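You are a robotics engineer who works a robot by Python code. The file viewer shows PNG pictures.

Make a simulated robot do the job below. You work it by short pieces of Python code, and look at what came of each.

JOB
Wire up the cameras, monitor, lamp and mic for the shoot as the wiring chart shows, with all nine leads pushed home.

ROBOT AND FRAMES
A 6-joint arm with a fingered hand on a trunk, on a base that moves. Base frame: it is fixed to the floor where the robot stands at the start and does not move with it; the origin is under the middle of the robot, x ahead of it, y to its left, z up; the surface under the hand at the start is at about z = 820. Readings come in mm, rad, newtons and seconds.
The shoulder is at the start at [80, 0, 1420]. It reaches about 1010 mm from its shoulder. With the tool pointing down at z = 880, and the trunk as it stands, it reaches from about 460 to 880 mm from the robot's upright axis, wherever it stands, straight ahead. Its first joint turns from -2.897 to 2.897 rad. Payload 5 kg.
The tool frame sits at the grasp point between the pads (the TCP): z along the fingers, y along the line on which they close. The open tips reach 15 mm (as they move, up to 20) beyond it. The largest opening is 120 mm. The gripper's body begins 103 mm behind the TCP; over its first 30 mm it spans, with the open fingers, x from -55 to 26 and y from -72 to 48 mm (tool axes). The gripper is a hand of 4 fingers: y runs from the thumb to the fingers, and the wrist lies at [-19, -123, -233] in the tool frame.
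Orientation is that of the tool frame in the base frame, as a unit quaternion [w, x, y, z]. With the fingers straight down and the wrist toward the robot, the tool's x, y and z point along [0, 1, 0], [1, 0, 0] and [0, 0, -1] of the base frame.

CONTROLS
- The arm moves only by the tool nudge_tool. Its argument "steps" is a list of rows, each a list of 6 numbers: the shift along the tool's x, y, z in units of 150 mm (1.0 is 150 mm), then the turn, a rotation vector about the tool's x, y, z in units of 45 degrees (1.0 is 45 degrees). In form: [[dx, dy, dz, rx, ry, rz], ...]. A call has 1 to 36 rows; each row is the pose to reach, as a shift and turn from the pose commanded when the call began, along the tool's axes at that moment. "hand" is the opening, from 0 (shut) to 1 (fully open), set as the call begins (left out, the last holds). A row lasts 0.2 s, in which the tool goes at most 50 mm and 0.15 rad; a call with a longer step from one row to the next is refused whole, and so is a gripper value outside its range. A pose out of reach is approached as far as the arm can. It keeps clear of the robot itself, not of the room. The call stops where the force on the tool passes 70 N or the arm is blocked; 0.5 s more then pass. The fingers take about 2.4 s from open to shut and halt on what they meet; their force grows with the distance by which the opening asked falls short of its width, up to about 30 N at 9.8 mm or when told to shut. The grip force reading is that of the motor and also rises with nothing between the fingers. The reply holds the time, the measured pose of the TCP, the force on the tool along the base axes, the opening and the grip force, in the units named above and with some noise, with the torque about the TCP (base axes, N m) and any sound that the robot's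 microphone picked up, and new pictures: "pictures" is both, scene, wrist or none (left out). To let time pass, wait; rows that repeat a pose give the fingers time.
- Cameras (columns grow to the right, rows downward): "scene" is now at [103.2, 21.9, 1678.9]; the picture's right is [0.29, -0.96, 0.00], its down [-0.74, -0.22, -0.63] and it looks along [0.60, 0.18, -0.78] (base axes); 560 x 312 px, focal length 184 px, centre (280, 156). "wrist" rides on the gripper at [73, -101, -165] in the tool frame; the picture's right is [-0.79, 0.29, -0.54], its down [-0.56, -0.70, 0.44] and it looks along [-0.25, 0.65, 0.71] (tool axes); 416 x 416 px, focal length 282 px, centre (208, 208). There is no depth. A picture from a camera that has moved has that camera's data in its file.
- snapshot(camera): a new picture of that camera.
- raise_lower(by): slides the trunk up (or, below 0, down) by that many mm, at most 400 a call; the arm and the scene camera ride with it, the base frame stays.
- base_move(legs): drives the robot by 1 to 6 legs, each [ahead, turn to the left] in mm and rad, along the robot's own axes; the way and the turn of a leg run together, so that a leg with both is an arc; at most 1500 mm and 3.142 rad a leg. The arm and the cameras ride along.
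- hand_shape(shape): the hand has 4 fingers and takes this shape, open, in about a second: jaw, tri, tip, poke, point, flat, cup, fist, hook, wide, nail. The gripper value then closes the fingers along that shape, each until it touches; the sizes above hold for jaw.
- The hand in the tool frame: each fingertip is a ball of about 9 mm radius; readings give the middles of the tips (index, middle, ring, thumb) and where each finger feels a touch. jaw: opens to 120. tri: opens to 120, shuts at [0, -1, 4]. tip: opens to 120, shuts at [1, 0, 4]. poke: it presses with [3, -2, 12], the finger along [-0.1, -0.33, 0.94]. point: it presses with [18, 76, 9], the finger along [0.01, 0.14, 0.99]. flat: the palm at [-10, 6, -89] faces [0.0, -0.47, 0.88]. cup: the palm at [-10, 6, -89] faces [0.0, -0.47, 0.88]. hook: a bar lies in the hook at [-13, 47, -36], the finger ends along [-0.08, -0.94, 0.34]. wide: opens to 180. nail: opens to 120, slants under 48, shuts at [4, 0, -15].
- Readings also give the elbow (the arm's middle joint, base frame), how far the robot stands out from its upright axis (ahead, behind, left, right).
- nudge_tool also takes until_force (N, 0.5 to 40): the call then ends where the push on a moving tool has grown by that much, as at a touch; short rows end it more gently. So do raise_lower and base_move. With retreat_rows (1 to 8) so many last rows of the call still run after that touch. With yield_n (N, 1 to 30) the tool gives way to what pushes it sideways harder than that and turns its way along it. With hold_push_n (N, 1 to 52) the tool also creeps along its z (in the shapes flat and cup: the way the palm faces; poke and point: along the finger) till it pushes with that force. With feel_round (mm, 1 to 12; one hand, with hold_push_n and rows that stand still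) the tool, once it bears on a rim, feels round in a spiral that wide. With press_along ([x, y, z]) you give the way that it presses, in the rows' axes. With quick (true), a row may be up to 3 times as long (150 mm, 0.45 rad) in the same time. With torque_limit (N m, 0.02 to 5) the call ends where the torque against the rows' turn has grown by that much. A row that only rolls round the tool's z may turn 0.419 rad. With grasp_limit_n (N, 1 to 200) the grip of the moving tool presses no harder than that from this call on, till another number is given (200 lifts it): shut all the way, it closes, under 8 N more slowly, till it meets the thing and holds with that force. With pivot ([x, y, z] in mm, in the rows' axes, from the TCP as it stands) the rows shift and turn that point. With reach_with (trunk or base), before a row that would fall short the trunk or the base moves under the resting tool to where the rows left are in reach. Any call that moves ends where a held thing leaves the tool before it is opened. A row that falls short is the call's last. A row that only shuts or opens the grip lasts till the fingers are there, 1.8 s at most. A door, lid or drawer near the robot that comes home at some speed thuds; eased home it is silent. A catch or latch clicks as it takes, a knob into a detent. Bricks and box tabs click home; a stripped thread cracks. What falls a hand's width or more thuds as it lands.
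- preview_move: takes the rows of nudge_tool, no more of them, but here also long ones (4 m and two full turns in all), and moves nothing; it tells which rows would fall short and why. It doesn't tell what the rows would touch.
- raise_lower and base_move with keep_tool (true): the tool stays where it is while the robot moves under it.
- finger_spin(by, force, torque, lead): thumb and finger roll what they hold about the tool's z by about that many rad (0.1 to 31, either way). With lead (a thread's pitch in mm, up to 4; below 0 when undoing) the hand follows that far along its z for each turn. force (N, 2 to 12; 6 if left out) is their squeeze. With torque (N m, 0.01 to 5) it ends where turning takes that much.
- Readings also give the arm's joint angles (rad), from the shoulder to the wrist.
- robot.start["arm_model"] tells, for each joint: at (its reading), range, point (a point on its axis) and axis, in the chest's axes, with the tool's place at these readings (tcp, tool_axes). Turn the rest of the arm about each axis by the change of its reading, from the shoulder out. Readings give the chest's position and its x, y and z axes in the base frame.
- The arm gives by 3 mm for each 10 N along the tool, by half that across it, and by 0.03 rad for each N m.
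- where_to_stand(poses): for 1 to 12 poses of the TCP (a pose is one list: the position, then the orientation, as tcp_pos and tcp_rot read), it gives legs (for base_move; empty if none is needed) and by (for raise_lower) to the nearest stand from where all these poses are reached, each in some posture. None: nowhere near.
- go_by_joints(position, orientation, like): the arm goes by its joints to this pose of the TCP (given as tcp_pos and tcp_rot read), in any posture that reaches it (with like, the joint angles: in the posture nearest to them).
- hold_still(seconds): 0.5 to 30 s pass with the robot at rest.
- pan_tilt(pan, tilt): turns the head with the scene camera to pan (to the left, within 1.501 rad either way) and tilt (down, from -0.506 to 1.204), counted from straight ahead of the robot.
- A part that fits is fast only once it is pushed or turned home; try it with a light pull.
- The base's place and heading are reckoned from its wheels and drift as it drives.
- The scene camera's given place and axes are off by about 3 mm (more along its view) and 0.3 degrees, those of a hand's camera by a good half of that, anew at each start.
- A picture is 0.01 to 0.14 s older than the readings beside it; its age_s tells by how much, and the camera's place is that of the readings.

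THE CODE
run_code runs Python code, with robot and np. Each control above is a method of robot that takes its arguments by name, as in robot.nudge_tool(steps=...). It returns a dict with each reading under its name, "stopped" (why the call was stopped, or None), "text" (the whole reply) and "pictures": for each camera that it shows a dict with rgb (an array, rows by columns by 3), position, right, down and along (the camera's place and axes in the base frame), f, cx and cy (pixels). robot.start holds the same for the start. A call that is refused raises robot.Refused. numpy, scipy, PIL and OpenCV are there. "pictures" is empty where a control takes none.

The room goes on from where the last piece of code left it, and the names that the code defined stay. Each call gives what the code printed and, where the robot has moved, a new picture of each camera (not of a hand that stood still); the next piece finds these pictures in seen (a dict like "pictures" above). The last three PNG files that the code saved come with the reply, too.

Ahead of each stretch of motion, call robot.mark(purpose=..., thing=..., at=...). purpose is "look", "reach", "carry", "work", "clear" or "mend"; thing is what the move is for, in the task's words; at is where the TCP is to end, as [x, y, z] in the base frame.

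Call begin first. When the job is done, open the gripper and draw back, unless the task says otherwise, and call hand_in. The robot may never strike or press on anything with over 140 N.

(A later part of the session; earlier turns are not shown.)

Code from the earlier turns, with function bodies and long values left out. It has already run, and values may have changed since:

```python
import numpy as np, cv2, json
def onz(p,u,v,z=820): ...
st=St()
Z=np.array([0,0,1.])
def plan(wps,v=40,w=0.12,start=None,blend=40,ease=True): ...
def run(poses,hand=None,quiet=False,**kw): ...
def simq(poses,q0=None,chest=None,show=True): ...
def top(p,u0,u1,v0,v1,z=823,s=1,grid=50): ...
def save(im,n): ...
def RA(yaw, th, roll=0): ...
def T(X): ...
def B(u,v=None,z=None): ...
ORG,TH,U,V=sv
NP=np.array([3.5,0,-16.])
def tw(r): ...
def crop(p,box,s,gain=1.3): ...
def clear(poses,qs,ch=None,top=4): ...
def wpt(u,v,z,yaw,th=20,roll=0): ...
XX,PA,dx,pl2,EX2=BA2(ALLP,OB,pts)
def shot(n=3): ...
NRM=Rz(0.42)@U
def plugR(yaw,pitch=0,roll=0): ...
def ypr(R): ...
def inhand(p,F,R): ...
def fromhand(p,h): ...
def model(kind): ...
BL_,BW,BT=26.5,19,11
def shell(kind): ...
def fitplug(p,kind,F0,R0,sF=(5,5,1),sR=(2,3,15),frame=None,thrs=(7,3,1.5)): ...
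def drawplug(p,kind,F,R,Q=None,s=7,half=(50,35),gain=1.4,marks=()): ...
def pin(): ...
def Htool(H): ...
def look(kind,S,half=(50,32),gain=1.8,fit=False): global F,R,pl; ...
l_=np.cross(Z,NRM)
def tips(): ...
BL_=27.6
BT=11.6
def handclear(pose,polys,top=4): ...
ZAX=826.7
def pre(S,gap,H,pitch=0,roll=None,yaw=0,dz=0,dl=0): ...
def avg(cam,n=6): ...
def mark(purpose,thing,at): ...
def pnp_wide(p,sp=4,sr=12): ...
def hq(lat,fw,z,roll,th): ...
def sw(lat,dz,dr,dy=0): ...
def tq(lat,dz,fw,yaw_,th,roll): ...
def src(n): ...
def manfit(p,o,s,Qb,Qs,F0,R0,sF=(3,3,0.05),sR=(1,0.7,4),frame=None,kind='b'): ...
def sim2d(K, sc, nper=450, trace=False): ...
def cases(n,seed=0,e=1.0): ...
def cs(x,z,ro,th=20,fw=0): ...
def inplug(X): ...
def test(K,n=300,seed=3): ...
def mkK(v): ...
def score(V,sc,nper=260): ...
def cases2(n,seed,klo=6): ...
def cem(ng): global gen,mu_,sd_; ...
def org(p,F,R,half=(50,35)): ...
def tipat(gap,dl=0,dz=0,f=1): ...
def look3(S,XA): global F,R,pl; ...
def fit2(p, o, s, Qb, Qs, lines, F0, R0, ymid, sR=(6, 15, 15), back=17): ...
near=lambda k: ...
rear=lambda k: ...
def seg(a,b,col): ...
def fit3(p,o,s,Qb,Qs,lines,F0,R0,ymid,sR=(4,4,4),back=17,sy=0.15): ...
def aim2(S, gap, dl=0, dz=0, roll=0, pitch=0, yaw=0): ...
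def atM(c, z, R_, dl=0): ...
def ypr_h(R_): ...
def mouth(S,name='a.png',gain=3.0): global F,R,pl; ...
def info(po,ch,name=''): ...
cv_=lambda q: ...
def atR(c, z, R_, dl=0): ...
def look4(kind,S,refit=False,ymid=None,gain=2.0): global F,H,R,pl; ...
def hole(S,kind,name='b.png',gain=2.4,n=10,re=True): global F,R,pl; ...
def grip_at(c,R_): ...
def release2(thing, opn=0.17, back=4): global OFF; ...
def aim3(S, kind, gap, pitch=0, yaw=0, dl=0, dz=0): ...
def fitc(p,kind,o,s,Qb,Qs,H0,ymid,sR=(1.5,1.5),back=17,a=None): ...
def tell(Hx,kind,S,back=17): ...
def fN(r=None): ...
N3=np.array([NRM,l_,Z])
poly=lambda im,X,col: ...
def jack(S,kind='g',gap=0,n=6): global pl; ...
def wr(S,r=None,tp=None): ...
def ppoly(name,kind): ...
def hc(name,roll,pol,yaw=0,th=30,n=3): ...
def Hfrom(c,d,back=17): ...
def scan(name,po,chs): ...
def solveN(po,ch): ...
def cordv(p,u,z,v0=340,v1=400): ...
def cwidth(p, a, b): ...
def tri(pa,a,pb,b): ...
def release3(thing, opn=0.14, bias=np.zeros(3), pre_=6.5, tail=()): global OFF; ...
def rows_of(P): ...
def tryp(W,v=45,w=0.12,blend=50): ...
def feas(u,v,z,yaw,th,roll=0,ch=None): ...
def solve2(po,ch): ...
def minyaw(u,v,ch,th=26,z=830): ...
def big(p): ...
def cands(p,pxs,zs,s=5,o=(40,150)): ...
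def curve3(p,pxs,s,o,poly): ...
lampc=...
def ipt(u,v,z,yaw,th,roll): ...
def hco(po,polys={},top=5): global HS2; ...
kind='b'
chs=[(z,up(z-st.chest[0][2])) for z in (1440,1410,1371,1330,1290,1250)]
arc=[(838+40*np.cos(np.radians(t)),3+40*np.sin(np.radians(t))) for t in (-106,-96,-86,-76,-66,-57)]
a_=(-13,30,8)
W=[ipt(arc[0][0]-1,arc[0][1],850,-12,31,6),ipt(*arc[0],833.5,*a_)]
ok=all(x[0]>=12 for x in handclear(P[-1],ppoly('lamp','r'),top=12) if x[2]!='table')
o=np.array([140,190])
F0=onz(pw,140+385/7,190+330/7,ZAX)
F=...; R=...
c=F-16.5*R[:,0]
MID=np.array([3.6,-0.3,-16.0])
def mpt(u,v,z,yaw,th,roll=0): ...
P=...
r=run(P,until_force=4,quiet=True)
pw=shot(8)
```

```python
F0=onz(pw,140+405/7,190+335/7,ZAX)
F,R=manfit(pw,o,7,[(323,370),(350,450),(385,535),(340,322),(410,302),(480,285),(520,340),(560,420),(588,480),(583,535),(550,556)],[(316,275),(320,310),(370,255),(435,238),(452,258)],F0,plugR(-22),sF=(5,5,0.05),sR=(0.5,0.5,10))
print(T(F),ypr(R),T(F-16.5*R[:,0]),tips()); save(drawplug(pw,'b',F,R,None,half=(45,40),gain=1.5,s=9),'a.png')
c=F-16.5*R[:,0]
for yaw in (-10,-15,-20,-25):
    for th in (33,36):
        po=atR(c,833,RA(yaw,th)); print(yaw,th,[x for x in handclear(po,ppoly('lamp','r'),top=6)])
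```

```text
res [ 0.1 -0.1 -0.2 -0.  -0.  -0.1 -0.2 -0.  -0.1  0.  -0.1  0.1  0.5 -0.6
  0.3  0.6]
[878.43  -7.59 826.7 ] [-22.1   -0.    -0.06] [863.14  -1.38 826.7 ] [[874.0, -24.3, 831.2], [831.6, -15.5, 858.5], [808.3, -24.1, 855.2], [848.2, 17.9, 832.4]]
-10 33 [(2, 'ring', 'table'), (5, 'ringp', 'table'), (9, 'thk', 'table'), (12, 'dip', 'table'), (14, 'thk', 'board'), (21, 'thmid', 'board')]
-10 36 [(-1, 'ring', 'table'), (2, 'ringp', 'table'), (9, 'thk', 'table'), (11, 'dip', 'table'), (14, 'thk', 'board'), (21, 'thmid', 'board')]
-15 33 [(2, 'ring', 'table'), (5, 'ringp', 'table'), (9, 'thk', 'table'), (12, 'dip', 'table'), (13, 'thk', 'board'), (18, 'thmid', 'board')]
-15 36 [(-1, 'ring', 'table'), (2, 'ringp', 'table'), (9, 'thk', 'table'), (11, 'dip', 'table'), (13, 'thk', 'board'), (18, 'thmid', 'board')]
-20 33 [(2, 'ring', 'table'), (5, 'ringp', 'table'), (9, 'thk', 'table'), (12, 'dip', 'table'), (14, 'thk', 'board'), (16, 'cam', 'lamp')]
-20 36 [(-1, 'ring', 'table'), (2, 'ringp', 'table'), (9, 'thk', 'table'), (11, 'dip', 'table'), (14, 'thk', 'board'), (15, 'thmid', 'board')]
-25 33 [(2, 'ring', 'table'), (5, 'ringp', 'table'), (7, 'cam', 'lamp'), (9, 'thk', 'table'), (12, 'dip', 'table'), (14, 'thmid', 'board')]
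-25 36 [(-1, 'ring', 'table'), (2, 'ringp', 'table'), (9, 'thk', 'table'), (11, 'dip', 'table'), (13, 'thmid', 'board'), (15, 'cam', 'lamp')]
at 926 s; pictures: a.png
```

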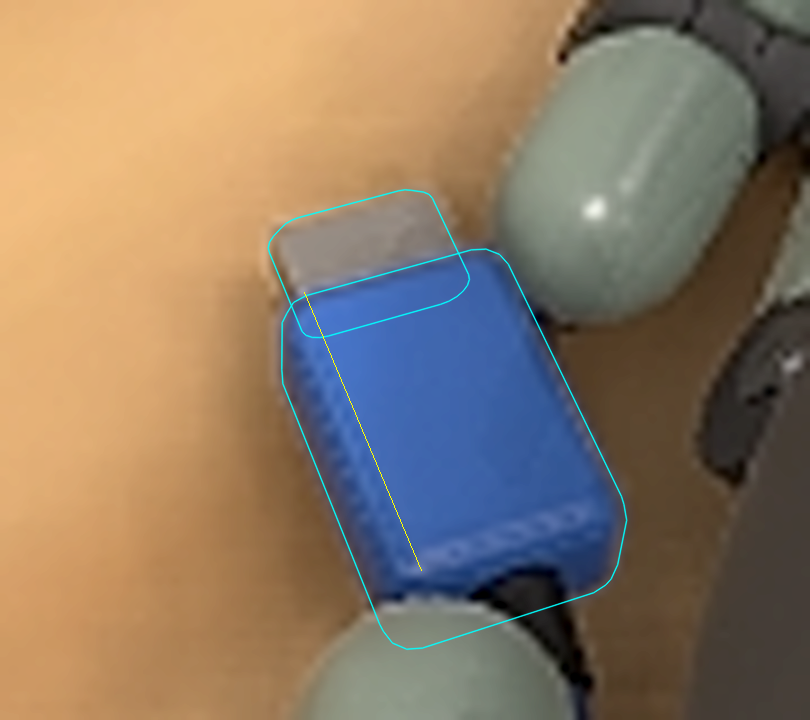

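```python
P=[atR(c+d*l_,z,RA(y,th)) for y,th,z,d in ((24,30,834,1),(16,31,834.5,1.5),(8,31,834.5,1),(0,32,834.5,0),(-8,32,834.5,0),(-15,33,834.5,0),(-20,33,834,0))]
mark('reach','blue plug for MONITOR VIDEO',P[-1][0])
r=run(P,hand=0.28,quiet=True); print(tips(),r['contact_force'],tw(r))
pw=shot(8); F,R,Q,e=fitplug(pw,'b',F,R,sF=(4,4,0.05),sR=(0.5,0.5,6),frame=np.eye(3),thrs=(10,6,3,1.5)); print(T(F),ypr(R),T(F-16.5*R[:,0]),e,pin())
save(drawplug(pw,'b',F,R,Q,half=(50,40),gain=1.5,s=9),'a.png')
```

```text
[[856.8, -26.7, 832.2], [835.2, 13.4, 857.3], [813.7, 25.6, 852.7], [872.9, 23.3, 831.9]] [0.3, 0.2, 1.5] [None, None, [808.1, -12.7, 819.9], None]
[875.27 -12.1  826.7 ] [-55.51   0.04   0.01] [865.93   1.5  826.68] 0.35918643517843185 [864.78  -1.82 832.27]
at 928 s; pictures: scene, wrist, a.png
```

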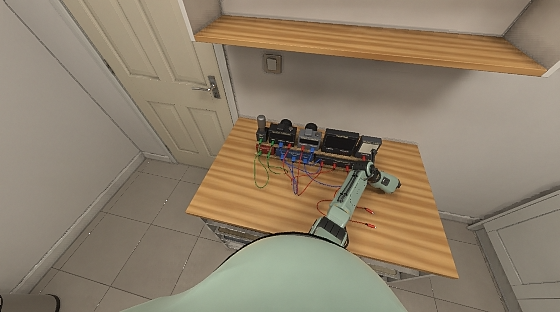

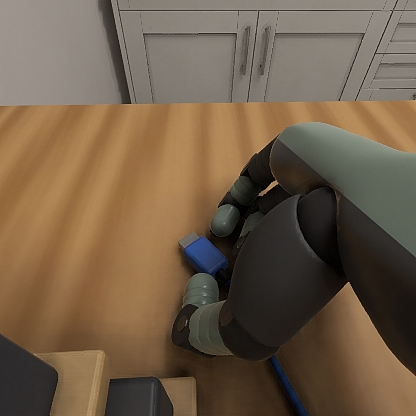

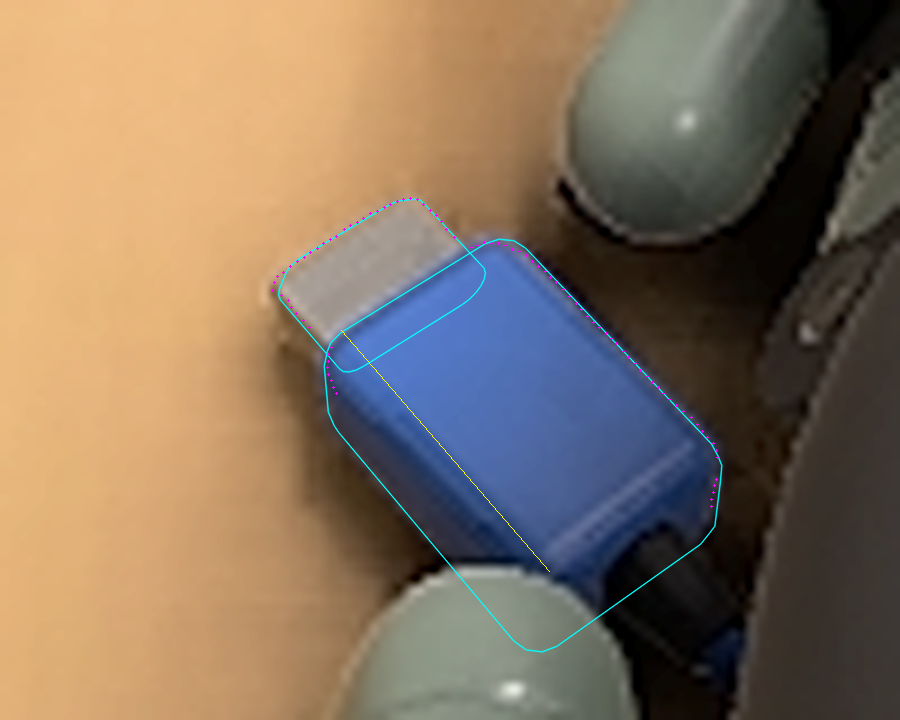

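```python
c=F-14.3*R[:,0]; Rg=RA(-21,32); tg=atR(c,833,Rg); print([x for x in handclear(tg,ppoly('lamp','r'),top=7)], (N3@(tg[0]-st.cp)).round(1))
r=run([tg]*6,hand=0,grasp_limit_n=12,quiet=True); print(pin(),r['width'],r['finger_force'],r.get('touch'),r['contact_force'])
pw=shot(8); save(crop(pw,(140,190,290,320),7,1.5),'a.png')
```

```text
[(2, 'ring', 'table'), (6, 'ringp', 'table'), (7, 'cam', 'lamp'), (9, 'thk', 'table'), (12, 'dip', 'table'), (13, 'thk', 'board'), (14, 'thmid', 'board')] [ 3.8  1.  -1.1]
[867.8   -0.51 830.72] 15.4 8.8 [[4.5, 7.9, -14.5], None, [-44.0, 23.5, -33.1], [2.6, -11.9, -16.3]] [0.1, 0.1, 1.3]
at 930 s; pictures: scene, wrist, a.png
```

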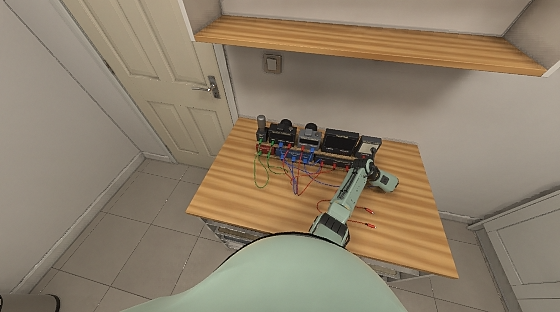

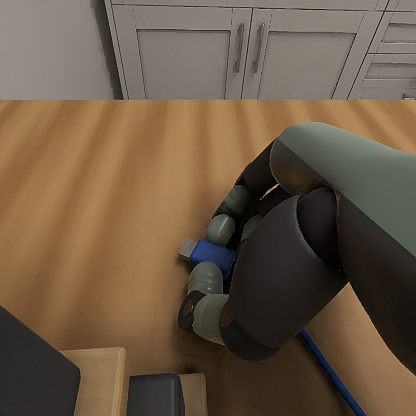

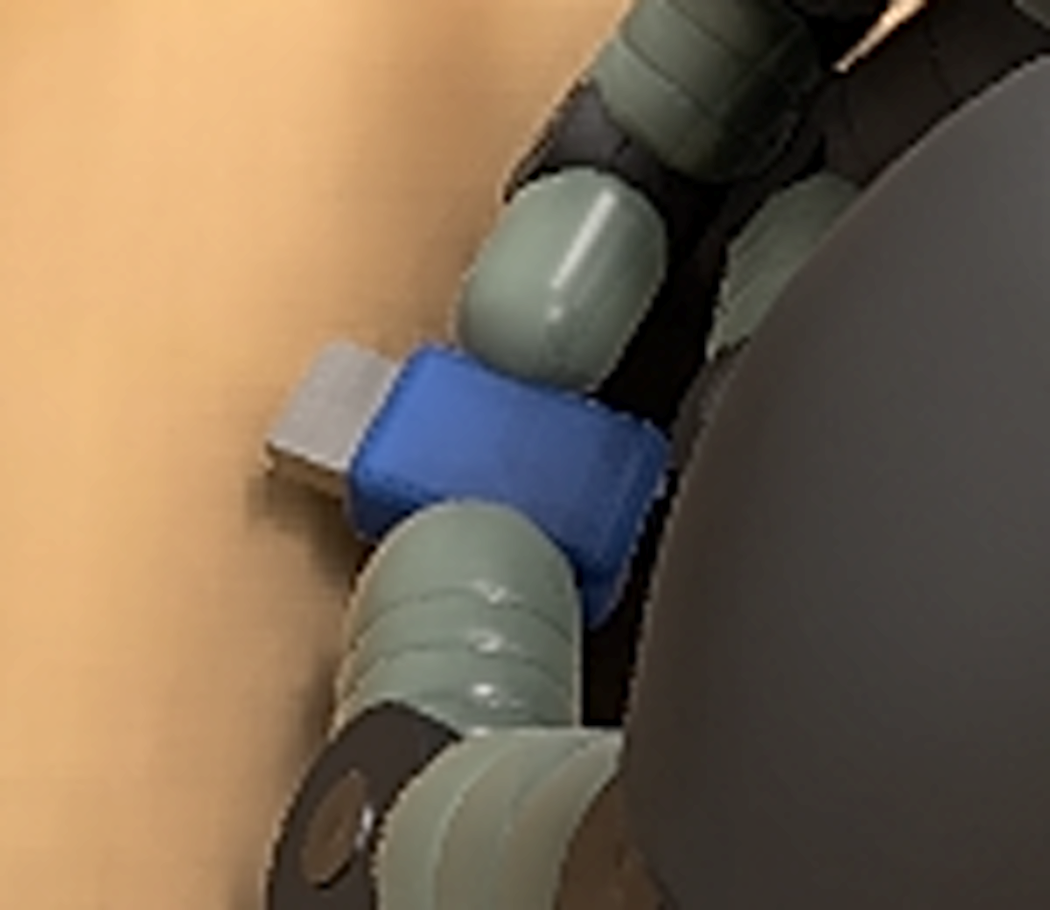

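```python
pT=shot(12); F,R,Q,e=fitplug(pT,'b',onz(pT,140+380/7,190+430/7,ZAX),plugR(-18),sF=(4,4,0.05),sR=(0.5,0.5,6),frame=np.eye(3),thrs=(10,6,3,1.5)); print(T(F),ypr(R),e)
HT=inhand(pT,F,R); t=Htool(HT); print((t[0]-16.5*t[1][:,0]).round(1),t[1].round(3).T)
for k in (0,3):
    x=np.array(st.r['touch'][k]); print('touch in plug frame',(t[1].T@(x-t[0])).round(1))
save(drawplug(pT,'b',F,R,Q,half=(50,40),gain=1.5,s=9),'a.png')
S=XX['monV']; polys={**ppoly('greyV','b'),**ppoly('5V','r'),**ppoly('9V','r'),**ppoly('greyP','r')}
print(handclear(pre(S,0,HT),polys,top=6))
```

```text
[878.51  -5.24 826.7 ] [-28.7    0.08   0.29] 0.520546777056475
[ -1.5  -0.8 -15.8] [[ 0.84  0.14  0.52]
 [ 0.11 -0.99  0.07]
 [ 0.53 -0.   -0.85]]
touch in plug frame [-9.6 -7.8  2.1]
touch in plug frame [-14.8  11.4   2.7]
[(1, 'dip', 'mon'), (9, 'pip', 'mon'), (12, 'thk', 'mon'), (14, 'dip', 'shelfb'), (14, 'thk', 'shelfb'), (15, 'thk', 'grey')]
at 930 s; pictures: a.png
```

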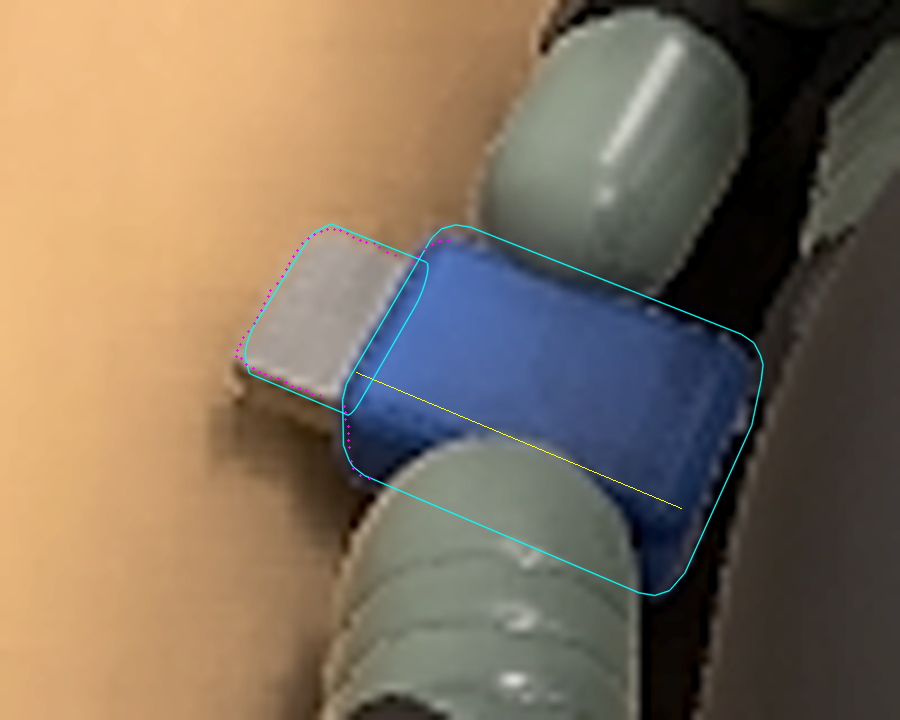

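```python
f_=R[:,0].copy(); b0=st.cp.copy(); Rg2=RA(-23,32)
np0=st.cp+st.cR@NP; tg=(np0-7*f_-Rg2@NP,Rg2)
mark('mend','blue plug for MONITOR VIDEO',tg[0])
r=run([(st.cp,st.cR),((st.cp+tg[0])/2,Rg2),tg],hand=0.18,quiet=True); print(r['width'],pin())
pw=shot(6); F,R,Q,e=fitplug(pw,'b',F,R,sF=(4,4,0.05),sR=(0.5,0.5,8),frame=np.eye(3),thrs=(10,6,3,1.5)); print(T(F),ypr(R),e,'pinch at',((st.p+st.R@MID-F)@R).round(1))
save(drawplug(pw,'b',F,R,Q,half=(50,40),gain=1.5,s=9),'a.png')
```

```text
21.5 [862.26   2.11 830.32]
[873.88  -9.3  826.7 ] [-41.98   0.14   0.49] 0.5550370464627836 pinch at [-16.3   1.    3.7]
at 931 s; pictures: scene, wrist, a.png
```

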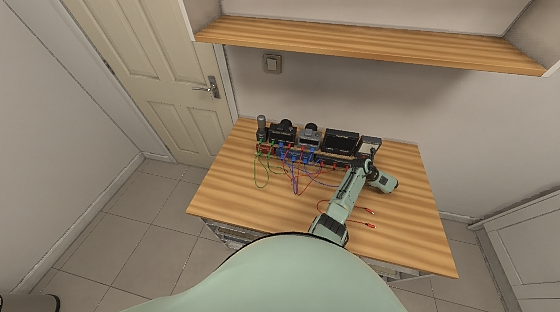

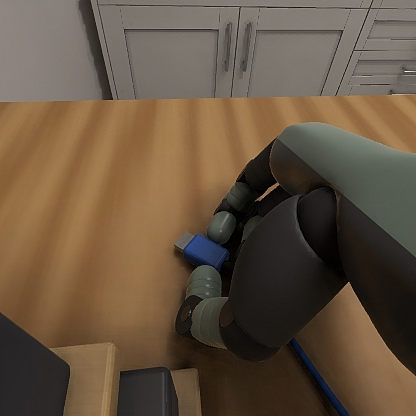

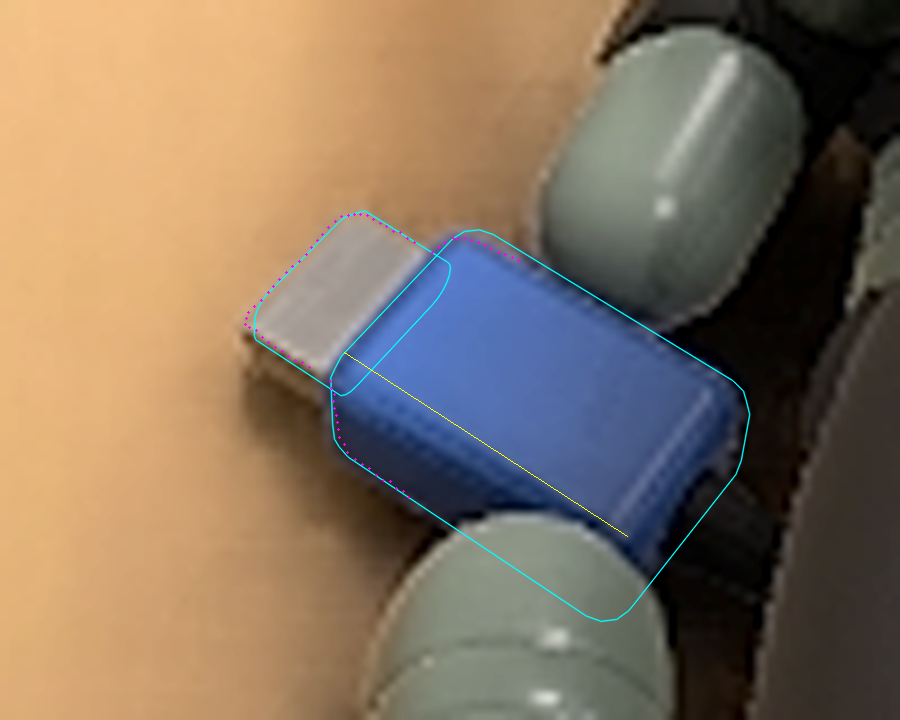

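```python
tg=(st.cp-1.5*f_+0.5*Z,st.cR)
r=run([tg]*4,hand=0,grasp_limit_n=16,quiet=True); print(pin(),r['width'],r['finger_force'],r.get('touch'),r['contact_force'])
pT=shot(12); F,R,Q,e=fitplug(pT,'b',F+2*V,plugR(-27),sF=(4,4,0.05),sR=(0.5,0.5,6),frame=np.eye(3),thrs=(10,6,3,1.5)); print(T(F),ypr(R),e)
HT=inhand(pT,F,R); t=Htool(HT); print((t[0]-16.5*t[1][:,0]).round(1),t[1].round(3).T)
for k in (0,3):
    x=np.array(st.r['touch'][k]); print('touch in plug frame',(t[1].T@(x-t[0])).round(1))
save(drawplug(pT,'b',F,R,Q,half=(50,40),gain=1.5,s=9),'a.png'); print(handclear(pre(S,0,HT),polys,top=6))
```

```text
[861.88   2.67 830.42] 15.0 7.2 [[4.4, 9.0, -13.3], None, None, [1.7, -9.8, -16.6]] [-0.3, -0.2, 0.7]
[875.05  -6.33 826.69] [-32.02   0.27   0.36] 0.6548752948840062
[  3.9  -0.2 -12.2] [[ 0.84  0.16  0.52]
 [ 0.13 -0.99  0.08]
 [ 0.52 -0.   -0.85]]
touch in plug frame [-15.2  -9.1   1.2]
touch in plug frame [-22.1   8.8   2.6]
[(7, 'dip', 'mon'), (14, 'dip', 'shelfb'), (14, 'pip', 'mon'), (19, 'thk', 'greyV'), (19, 'thk', 'shelfb'), (20, 'thk', 'mon')]
at 932 s; pictures: scene, wrist, a.png
```

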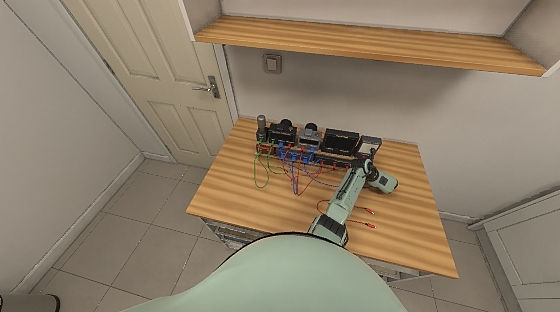

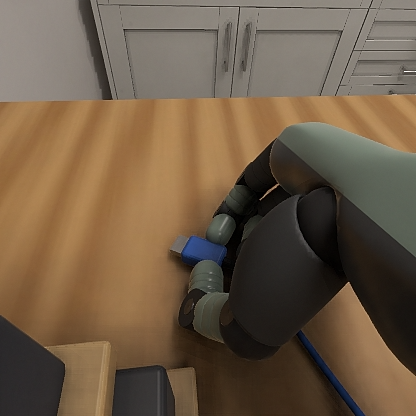

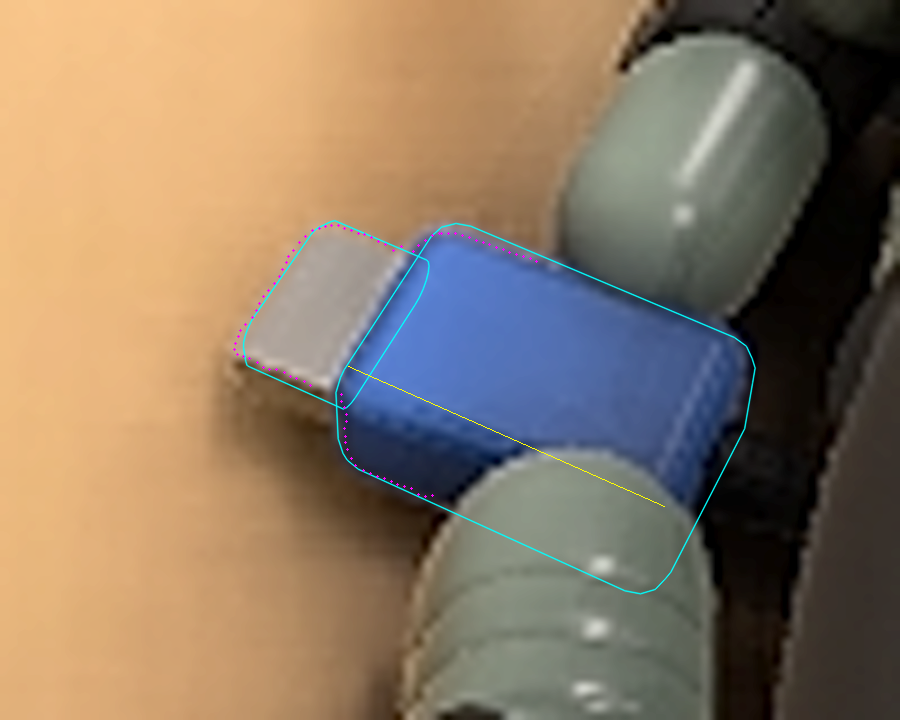

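```python
H=HT; p0=pin(); mark('carry','blue plug to MONITOR VIDEO',pre(S,21,H)[0])
W=[wpt(p0[0]-3,p0[1],p0[2]+6,-22,32),wpt(p0[0]-20,p0[1]+3,p0[2]+32,-14,32),wpt(800,60,925,0,32),wpt(780,180,950,6,32),wpt(805,278,945,9,32)]
P=W[:1]+plan(W[1:],v=34,start=W[0],blend=35); qs=simq(P); clear(P,qs,top=6)
pol2={'lampc':(lampc,2),**ppoly('lamp','r')}
print(sorted(sum([handclear(po,pol2,top=2) for po in P],[]))[:6])
pv=robot.preview_move(steps=rows_of(P)); print(pv['text'].split('\n')[0][:200])
```

```text
n 13 worst 0.0 qend [0.04, 0.13, 0.0, 1.99, -0.55, -1.48, 1.45] maxstep 0.2
clear [('ring', 'table', 6, 0), ('ringp', 'table', 9, 0), ('thk', 'board', 10, 0), ('thk', 'table', 13, 0), ('cam', 'lamp', 14, 0), ('dip', 'table', 15, 0)]
[(6, 'ring', 'table'), (9, 'ringp', 'table'), (16, 'thk', 'board'), (17, 'ring', 'table'), (34, 'thk', 'low'), (40, 'ring', 'table')]
every row is in reach
at 932 s; pictures: scene, wrist
```

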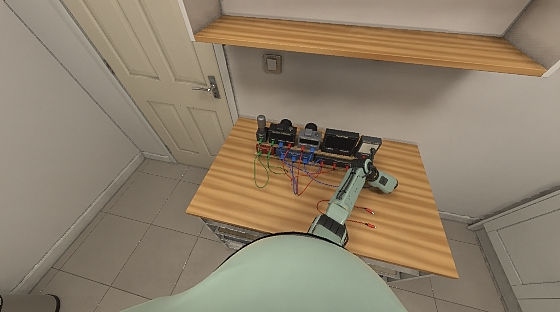

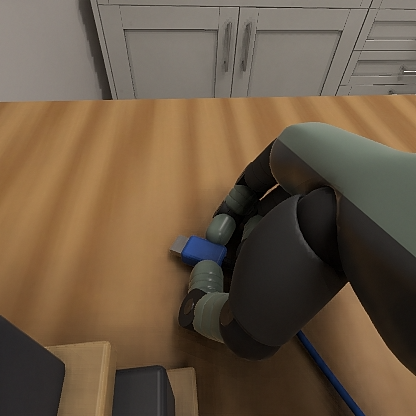

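```python
r=run(P,quiet=True); print(pin(),r['width'],r['finger_force'],r.get('touch'),r['contact_force'])
pw=shot(10); save(crop(pw,(0,0,416,416),2,1.5),'c.png'); o=np.array([160,222]); save(np.hstack([crop(q,(o[0],o[1],o[0]+74,o[1]+52),11,1.8) for q in (pT,pw)]),'a.png'); SC=avg('scene',6); save(top(SC,560,960,0,500,s=2.4),'b.png')
```

```text
[805.08 278.03 943.6 ] 13.5 7.9 [[4.6, 9.5, -14.7], None, None, [2.5, -10.2, -16.6]] [-0.4, -0.4, 0.2]
at 936 s; pictures: scene, wrist, c.png, a.png, b.png
```

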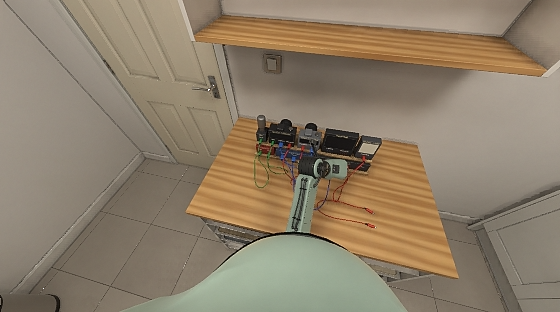

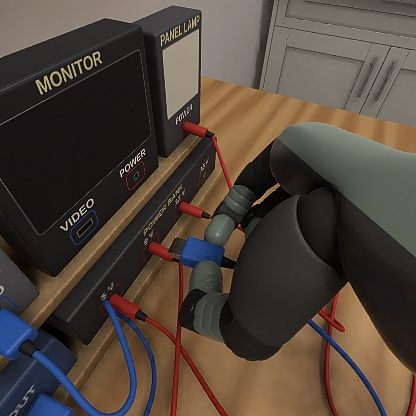

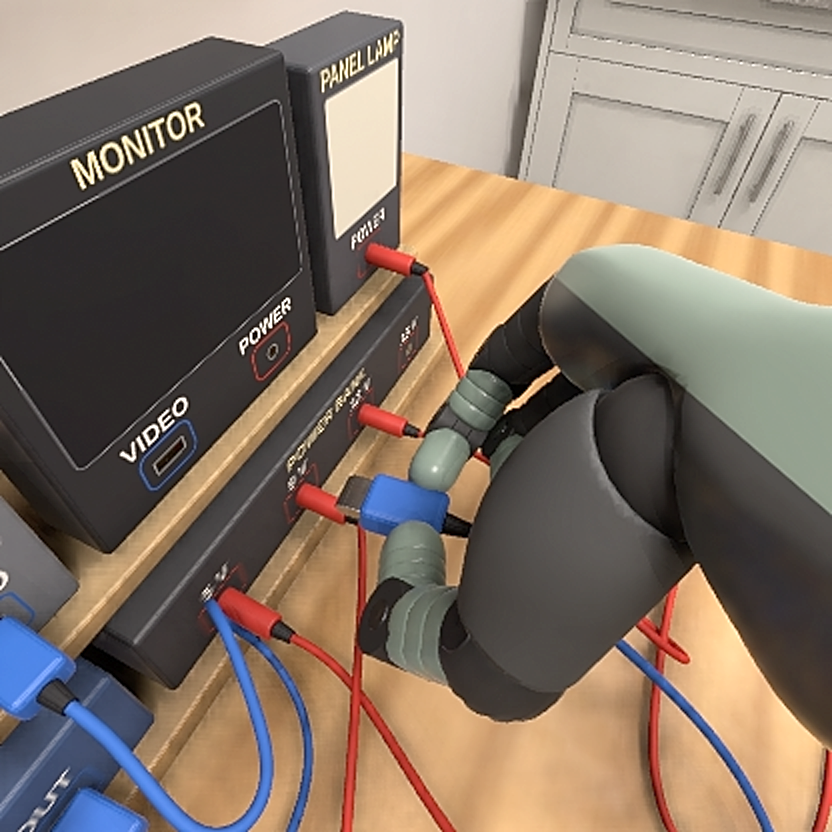

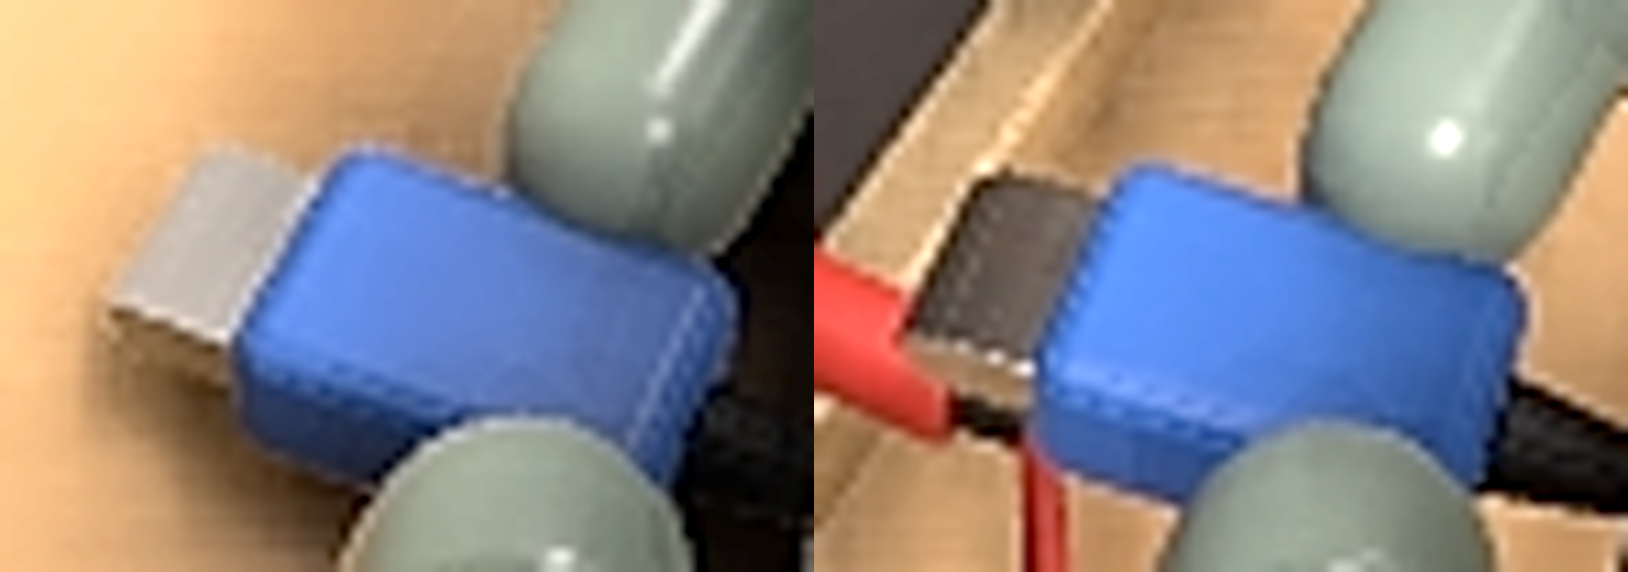

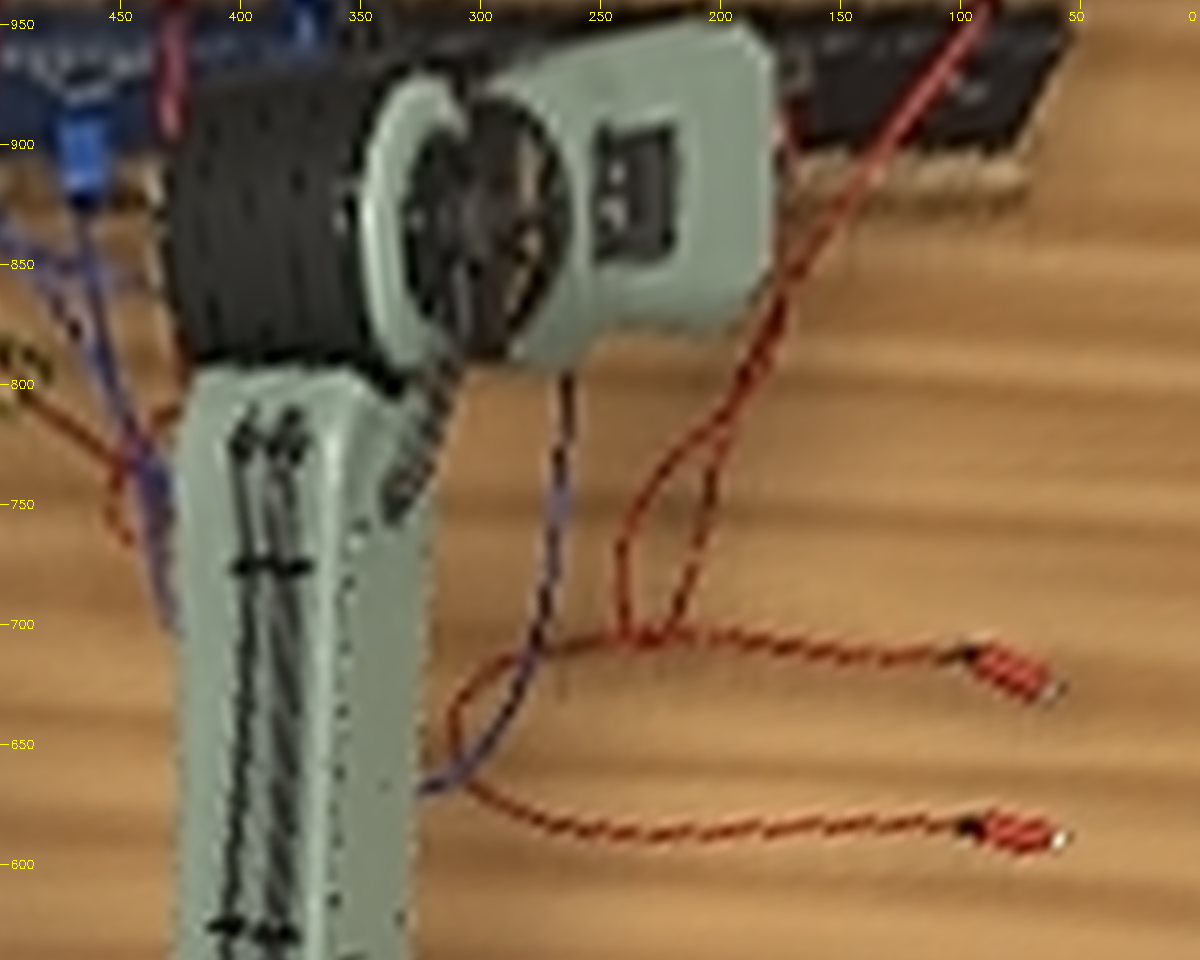

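```python
o=np.array([162,228]); save(crop(pT,(o[0],o[1],o[0]+72,o[1]+44),18,1.7),'a.png'); save(crop(pw,(o[0],o[1],o[0]+72,o[1]+44),18,1.7),'b.png'); print(BW,BT,BL_); print(model('b').min(0),model('b').max(0),shell('b').min(0),shell('b').max(0))
```

```text
19 11.6 27.6
[-27.6  -9.5  -5.8] [0.  9.5 5.8] [-6.   -7.15 -2.35] [9.   7.15 2.35]
at 936 s; pictures: a.png, b.png
```

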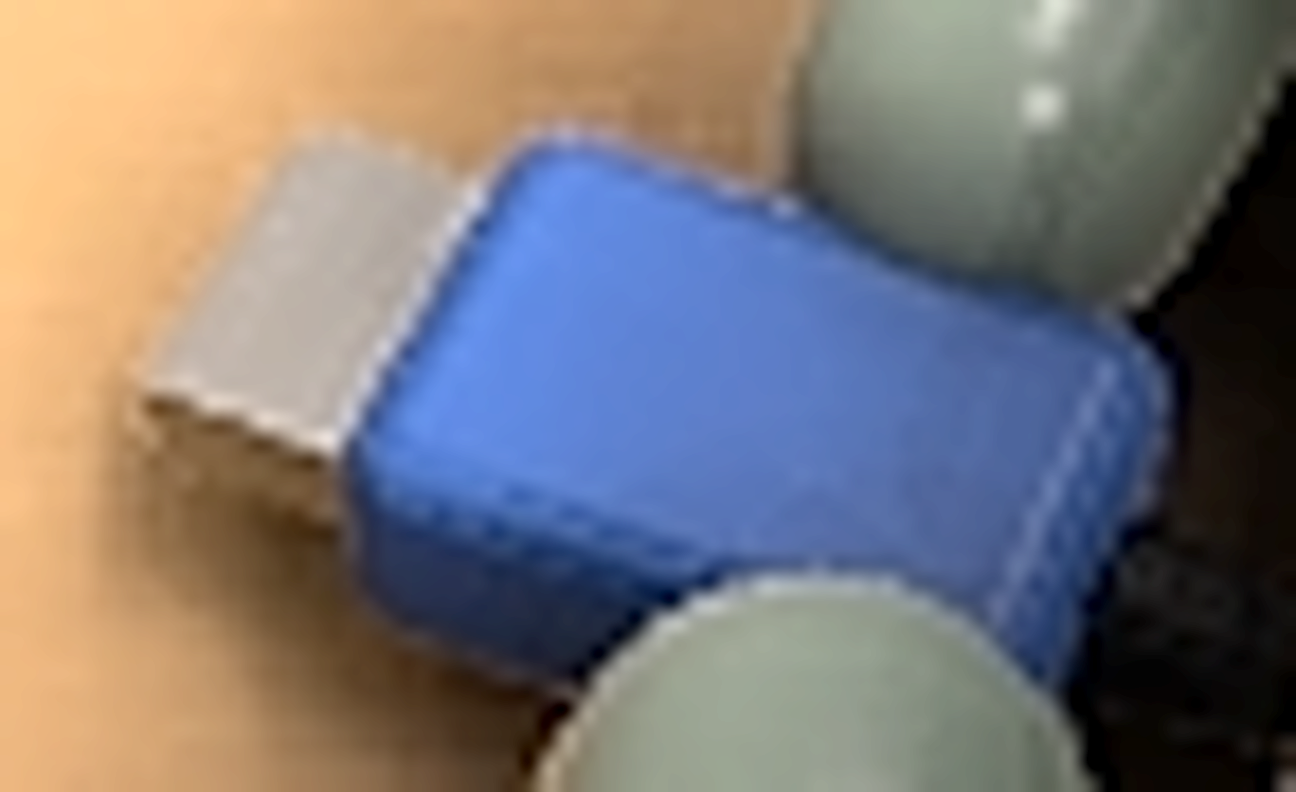

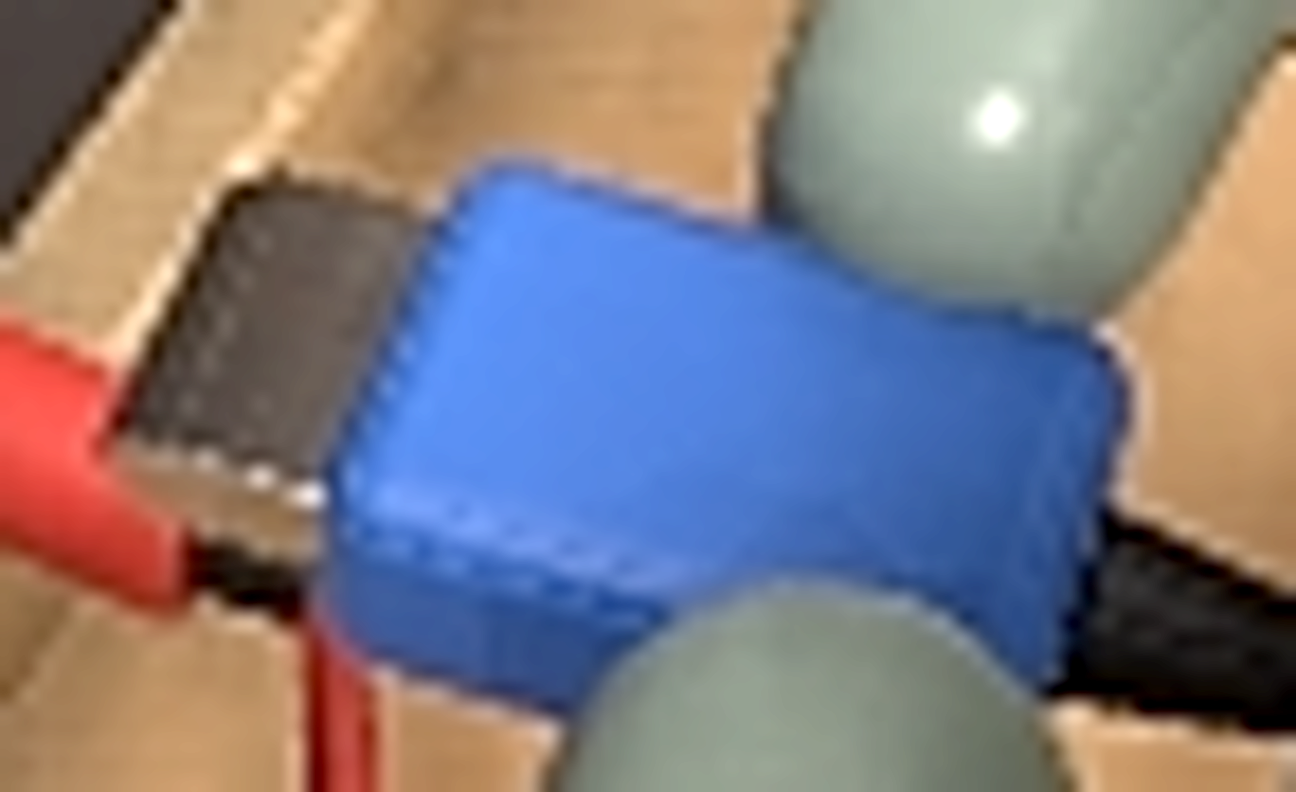

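```python
QbT=[(575,132),(660,162),(760,198),(1110,315),(1160,370),(1165,470),(1120,545),(1070,670),(520,155),(470,215),(410,320),(345,450),(348,540),(380,610),(450,650),(540,685)]
QsT=[(310,128),(270,190),(210,280),(150,370),(135,410),(150,445),(250,485),(320,515),(380,135),(440,165)]
F,R=fromhand(pT,HT); F,R=manfit(pT,o,18,QbT,QsT,F,R,sF=(3,3,0.05),sR=(0.5,0.5,5)); HT=inhand(pT,F,R); t=Htool(HT); print('table',(t[0]-16.5*t[1][:,0]).round(2),t[1].round(3).T.tolist(),ypr(R))
ym=(t[0]-18*t[1][:,0])[1]; print(ym)
F2,R2=fit3(pT,o,18,QbT,QsT,[([[9,7.15,2.35],[0,7.15,2.35]],[(160,392),(230,410),(320,442)]),([[-26,-8,5.8],[-26,8,5.8]],[(1110,365),(1050,490),(1000,615)])],F,R,ym,back=18); print('free fit on table pic',ypr(R2),T(F2))
Qb=[(520,157),(620,185),(740,222),(1090,325),(1128,375),(1118,470),(1085,580),(1055,680),(465,180),(420,240),(370,360),(328,465),(322,560),(335,630),(400,672),(470,695),(550,715)]
Qs=[(270,172),(225,195),(185,275),(145,355),(112,430),(120,475),(190,530),(280,558),(340,180),(410,205)]
F,R=fromhand(pw,HT); print(ypr(R))
F,R=fit3(pw,o,18,Qb,Qs,[([[9,7.15,2.35],[0,7.15,2.35]],[(140,440),(205,458),(260,475),(310,492)]),([[-1,7,5.8],[-26,7,5.8]],[(400,505),(490,530),(570,553),(630,575)])],F,R,ym,back=18,sR=(3,3,6)); print(ypr(R)); H=inhand(pw,F,R); t=Htool(H); print((t[0]-16.5*t[1][:,0]).round(2),t[1].round(3).T.tolist())
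save(drawplug(pw,'b',F,R,None,half=(45,30),gain=1.6,s=14),'a.png')
```

```text
res [-0.1 -0.2 -0.2  0.2 -0.3  0.4 -0.8 -0.6 -0.5  0.2  0.3  0.  -0.3 -0.6
 -0.2 -0.2  0.4 -1.  -0.7 -0.1  0.6  0.6  0.7  0.8  1.3  0.9]
table [  4.2    0.08 -12.04] [[0.847, 0.092, 0.523], [0.076, -0.996, 0.052], [0.525, -0.004, -0.851]] [-28.26   0.22   0.22]
-0.05552847475806266
res [-0.2 -0.2 -0.2  0.1  0.1  0.3 -0.5 -0.4 -0.8 -0.1  0.2  0.  -0.3 -0.3
 -0.  -0.   0.1 -0.9 -0.3  0.3  0.8  0.4  0.2  0.4  1.   0.6  0.4 -0.1
 -0.3 -0.1  0.2 -0.1] x [-0.1  -0.56 -0.99 -9.13  2.88 -1.41 -0.03]
sd [0.18 0.34 0.58 3.55 1.72 0.96 0.14]
free fit on table pic [-29.88  -2.54  -8.94] [875.79  -6.37 825.7 ]
[3.72 0.51 0.22]
res [-0.2 -0.2 -0.2 -0.   0.1 -0.3 -0.1  0.1 -0.3  0.4  0.3  0.1 -0.6 -0.
 -0.1 -0.1 -0.4 -0.  -0.2 -0.1  0.   0.2 -0.2  0.7  0.7  0.7  0.5  0.1
 -0.1 -0.1  0.   0.2 -0.  -0.2  0. ] x [ 1.24  0.85 -1.95 -9.17  1.63  2.74  0.  ]
sd [0.14 0.32 0.56 3.89 1.55 0.88 0.12]
[ 6.32 -1.32 -8.93]
[  4.49   0.07 -10.18] [[0.833, 0.047, 0.552], [-0.05, -0.986, 0.16], [0.551, -0.161, -0.819]]
at 936 s; pictures: a.png
```

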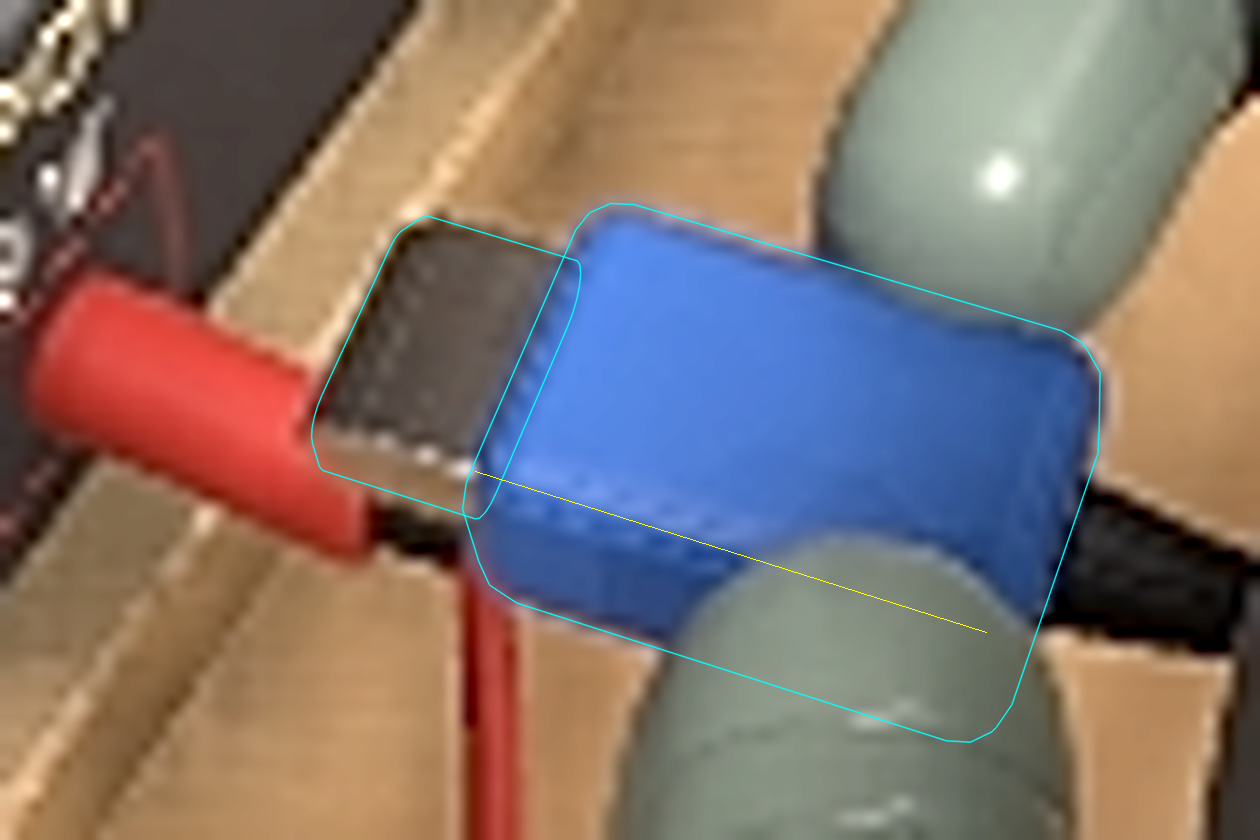

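```python
F,R=fromhand(pw,HT); y0=ypr(R); R0=plugR(y0[0]+4.2,y0[1]+0.7,y0[2])
F,R=fit3(pw,o,18,Qb,Qs,[],F,R0,ym,back=18,sR=(0.3,0.3,1.0)); print(ypr(R)); H=inhand(pw,F,R); t=Htool(H); print((t[0]-16.5*t[1][:,0]).round(2),t[1].round(3).T.tolist())
print(handclear(pre(S,0,H),polys,top=5))
W=[pre(S,50,H,dz=8,dl=-3),pre(S,21,H)]
P=tryp(W,v=22,blend=15)
r=run(P,quiet=True); print(r['width'],r['finger_force'],r['contact_force'])
look(kind,S,half=(60,40))
```

```text
res [-0.1 -0.2 -0.2 -0.1 -0.2 -0.1 -0.1  0.1 -0.   0.7  0.5  0.1 -0.2 -0.2
 -0.1 -0.1 -0.4  0.2 -0.2 -0.3 -0.3 -0.1 -0.1  1.4  1.4  1.   0.8] x [ 1.06  1.24 -1.06 -0.04  0.01 -0.27 -0.03]
sd [0.12 0.24 0.37 0.3  0.29 0.62 0.11]
[7.65 1.2  0.18]
[  4.44   0.05 -10.41] [[0.857, 0.024, 0.515], [0.018, -1.0, 0.016], [0.515, -0.004, -0.857]]
[(14, 'dip', 'mon'), (15, 'thk', 'mon'), (17, 'thk', 'grey'), (17, 'thk', 'shelfb'), (18, 'dip', 'shelfb')]
n 5 worst 0.0 qend [-0.02, 0.3, 0.0, 1.71, -0.65, -1.5, 1.64] maxstep 0.08
q5min -1.53 q3 1.71 1.96 q6 1.64
clear [('thk', 'low', 30, 4), ('dip', 'low', 30, 4), ('dip', 'shelfb', 31, 4), ('thk', 'shelfb', 32, 4)]
every row is in reach
13.4 7.1 [-0.4, -0.2, -0.7]
pnp n 5 med err 0.17 x [-0.17  0.17 -0.17  3.03  1.19 -0.3 ]
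plug [887.9 291.1 922.7] [0.44 0.26 0.32] to go: along 21.2 left -0.4 up 1.6
at 937 s; pictures: scene, wrist, a.png
```

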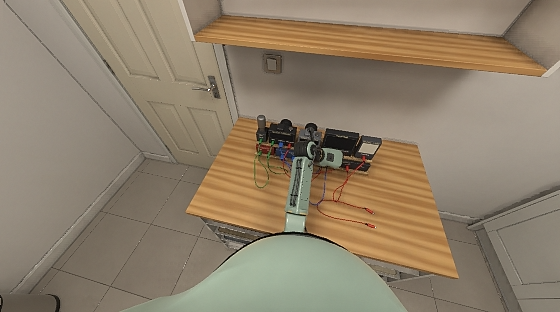

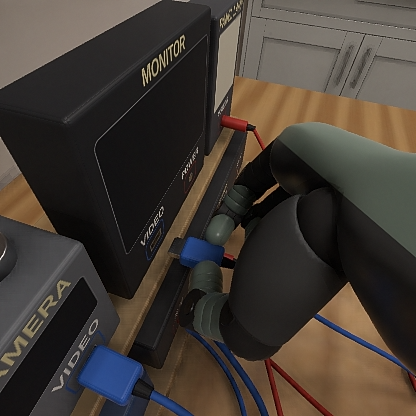

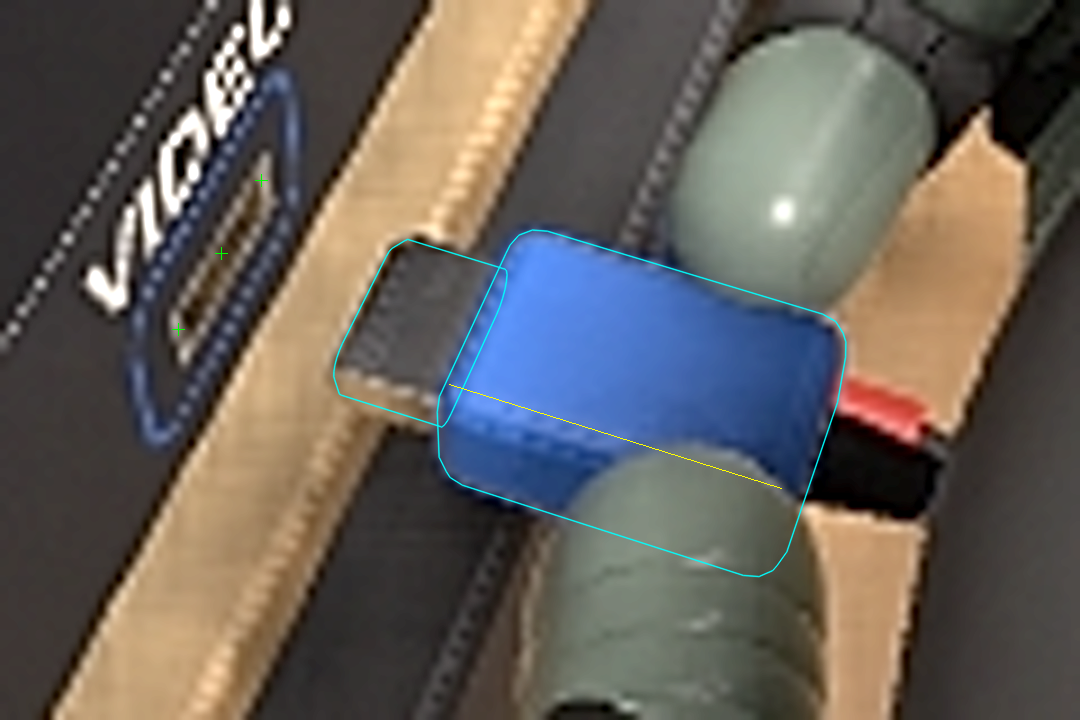

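```python
po=aim2(S,12); mark('work','blue plug into MONITOR VIDEO',po[0]+12*NRM)
r=run(plan([po],v=6,w=0.03),until_force=3,quiet=True); print(fN(),r['width'],r['finger_force'])
mouth(S)
```

```text
[ 0.5  0.7 -1.1] 13.4 6.9
pnp n 4 med err 0.17 x [-0.54  0.04 -0.72  1.56  1.73  0.01]
[ 0.48 -0.37  0.15] to go: along 12.1 left -0.7 up 0.9
at 938 s; pictures: scene, wrist, a.png
```

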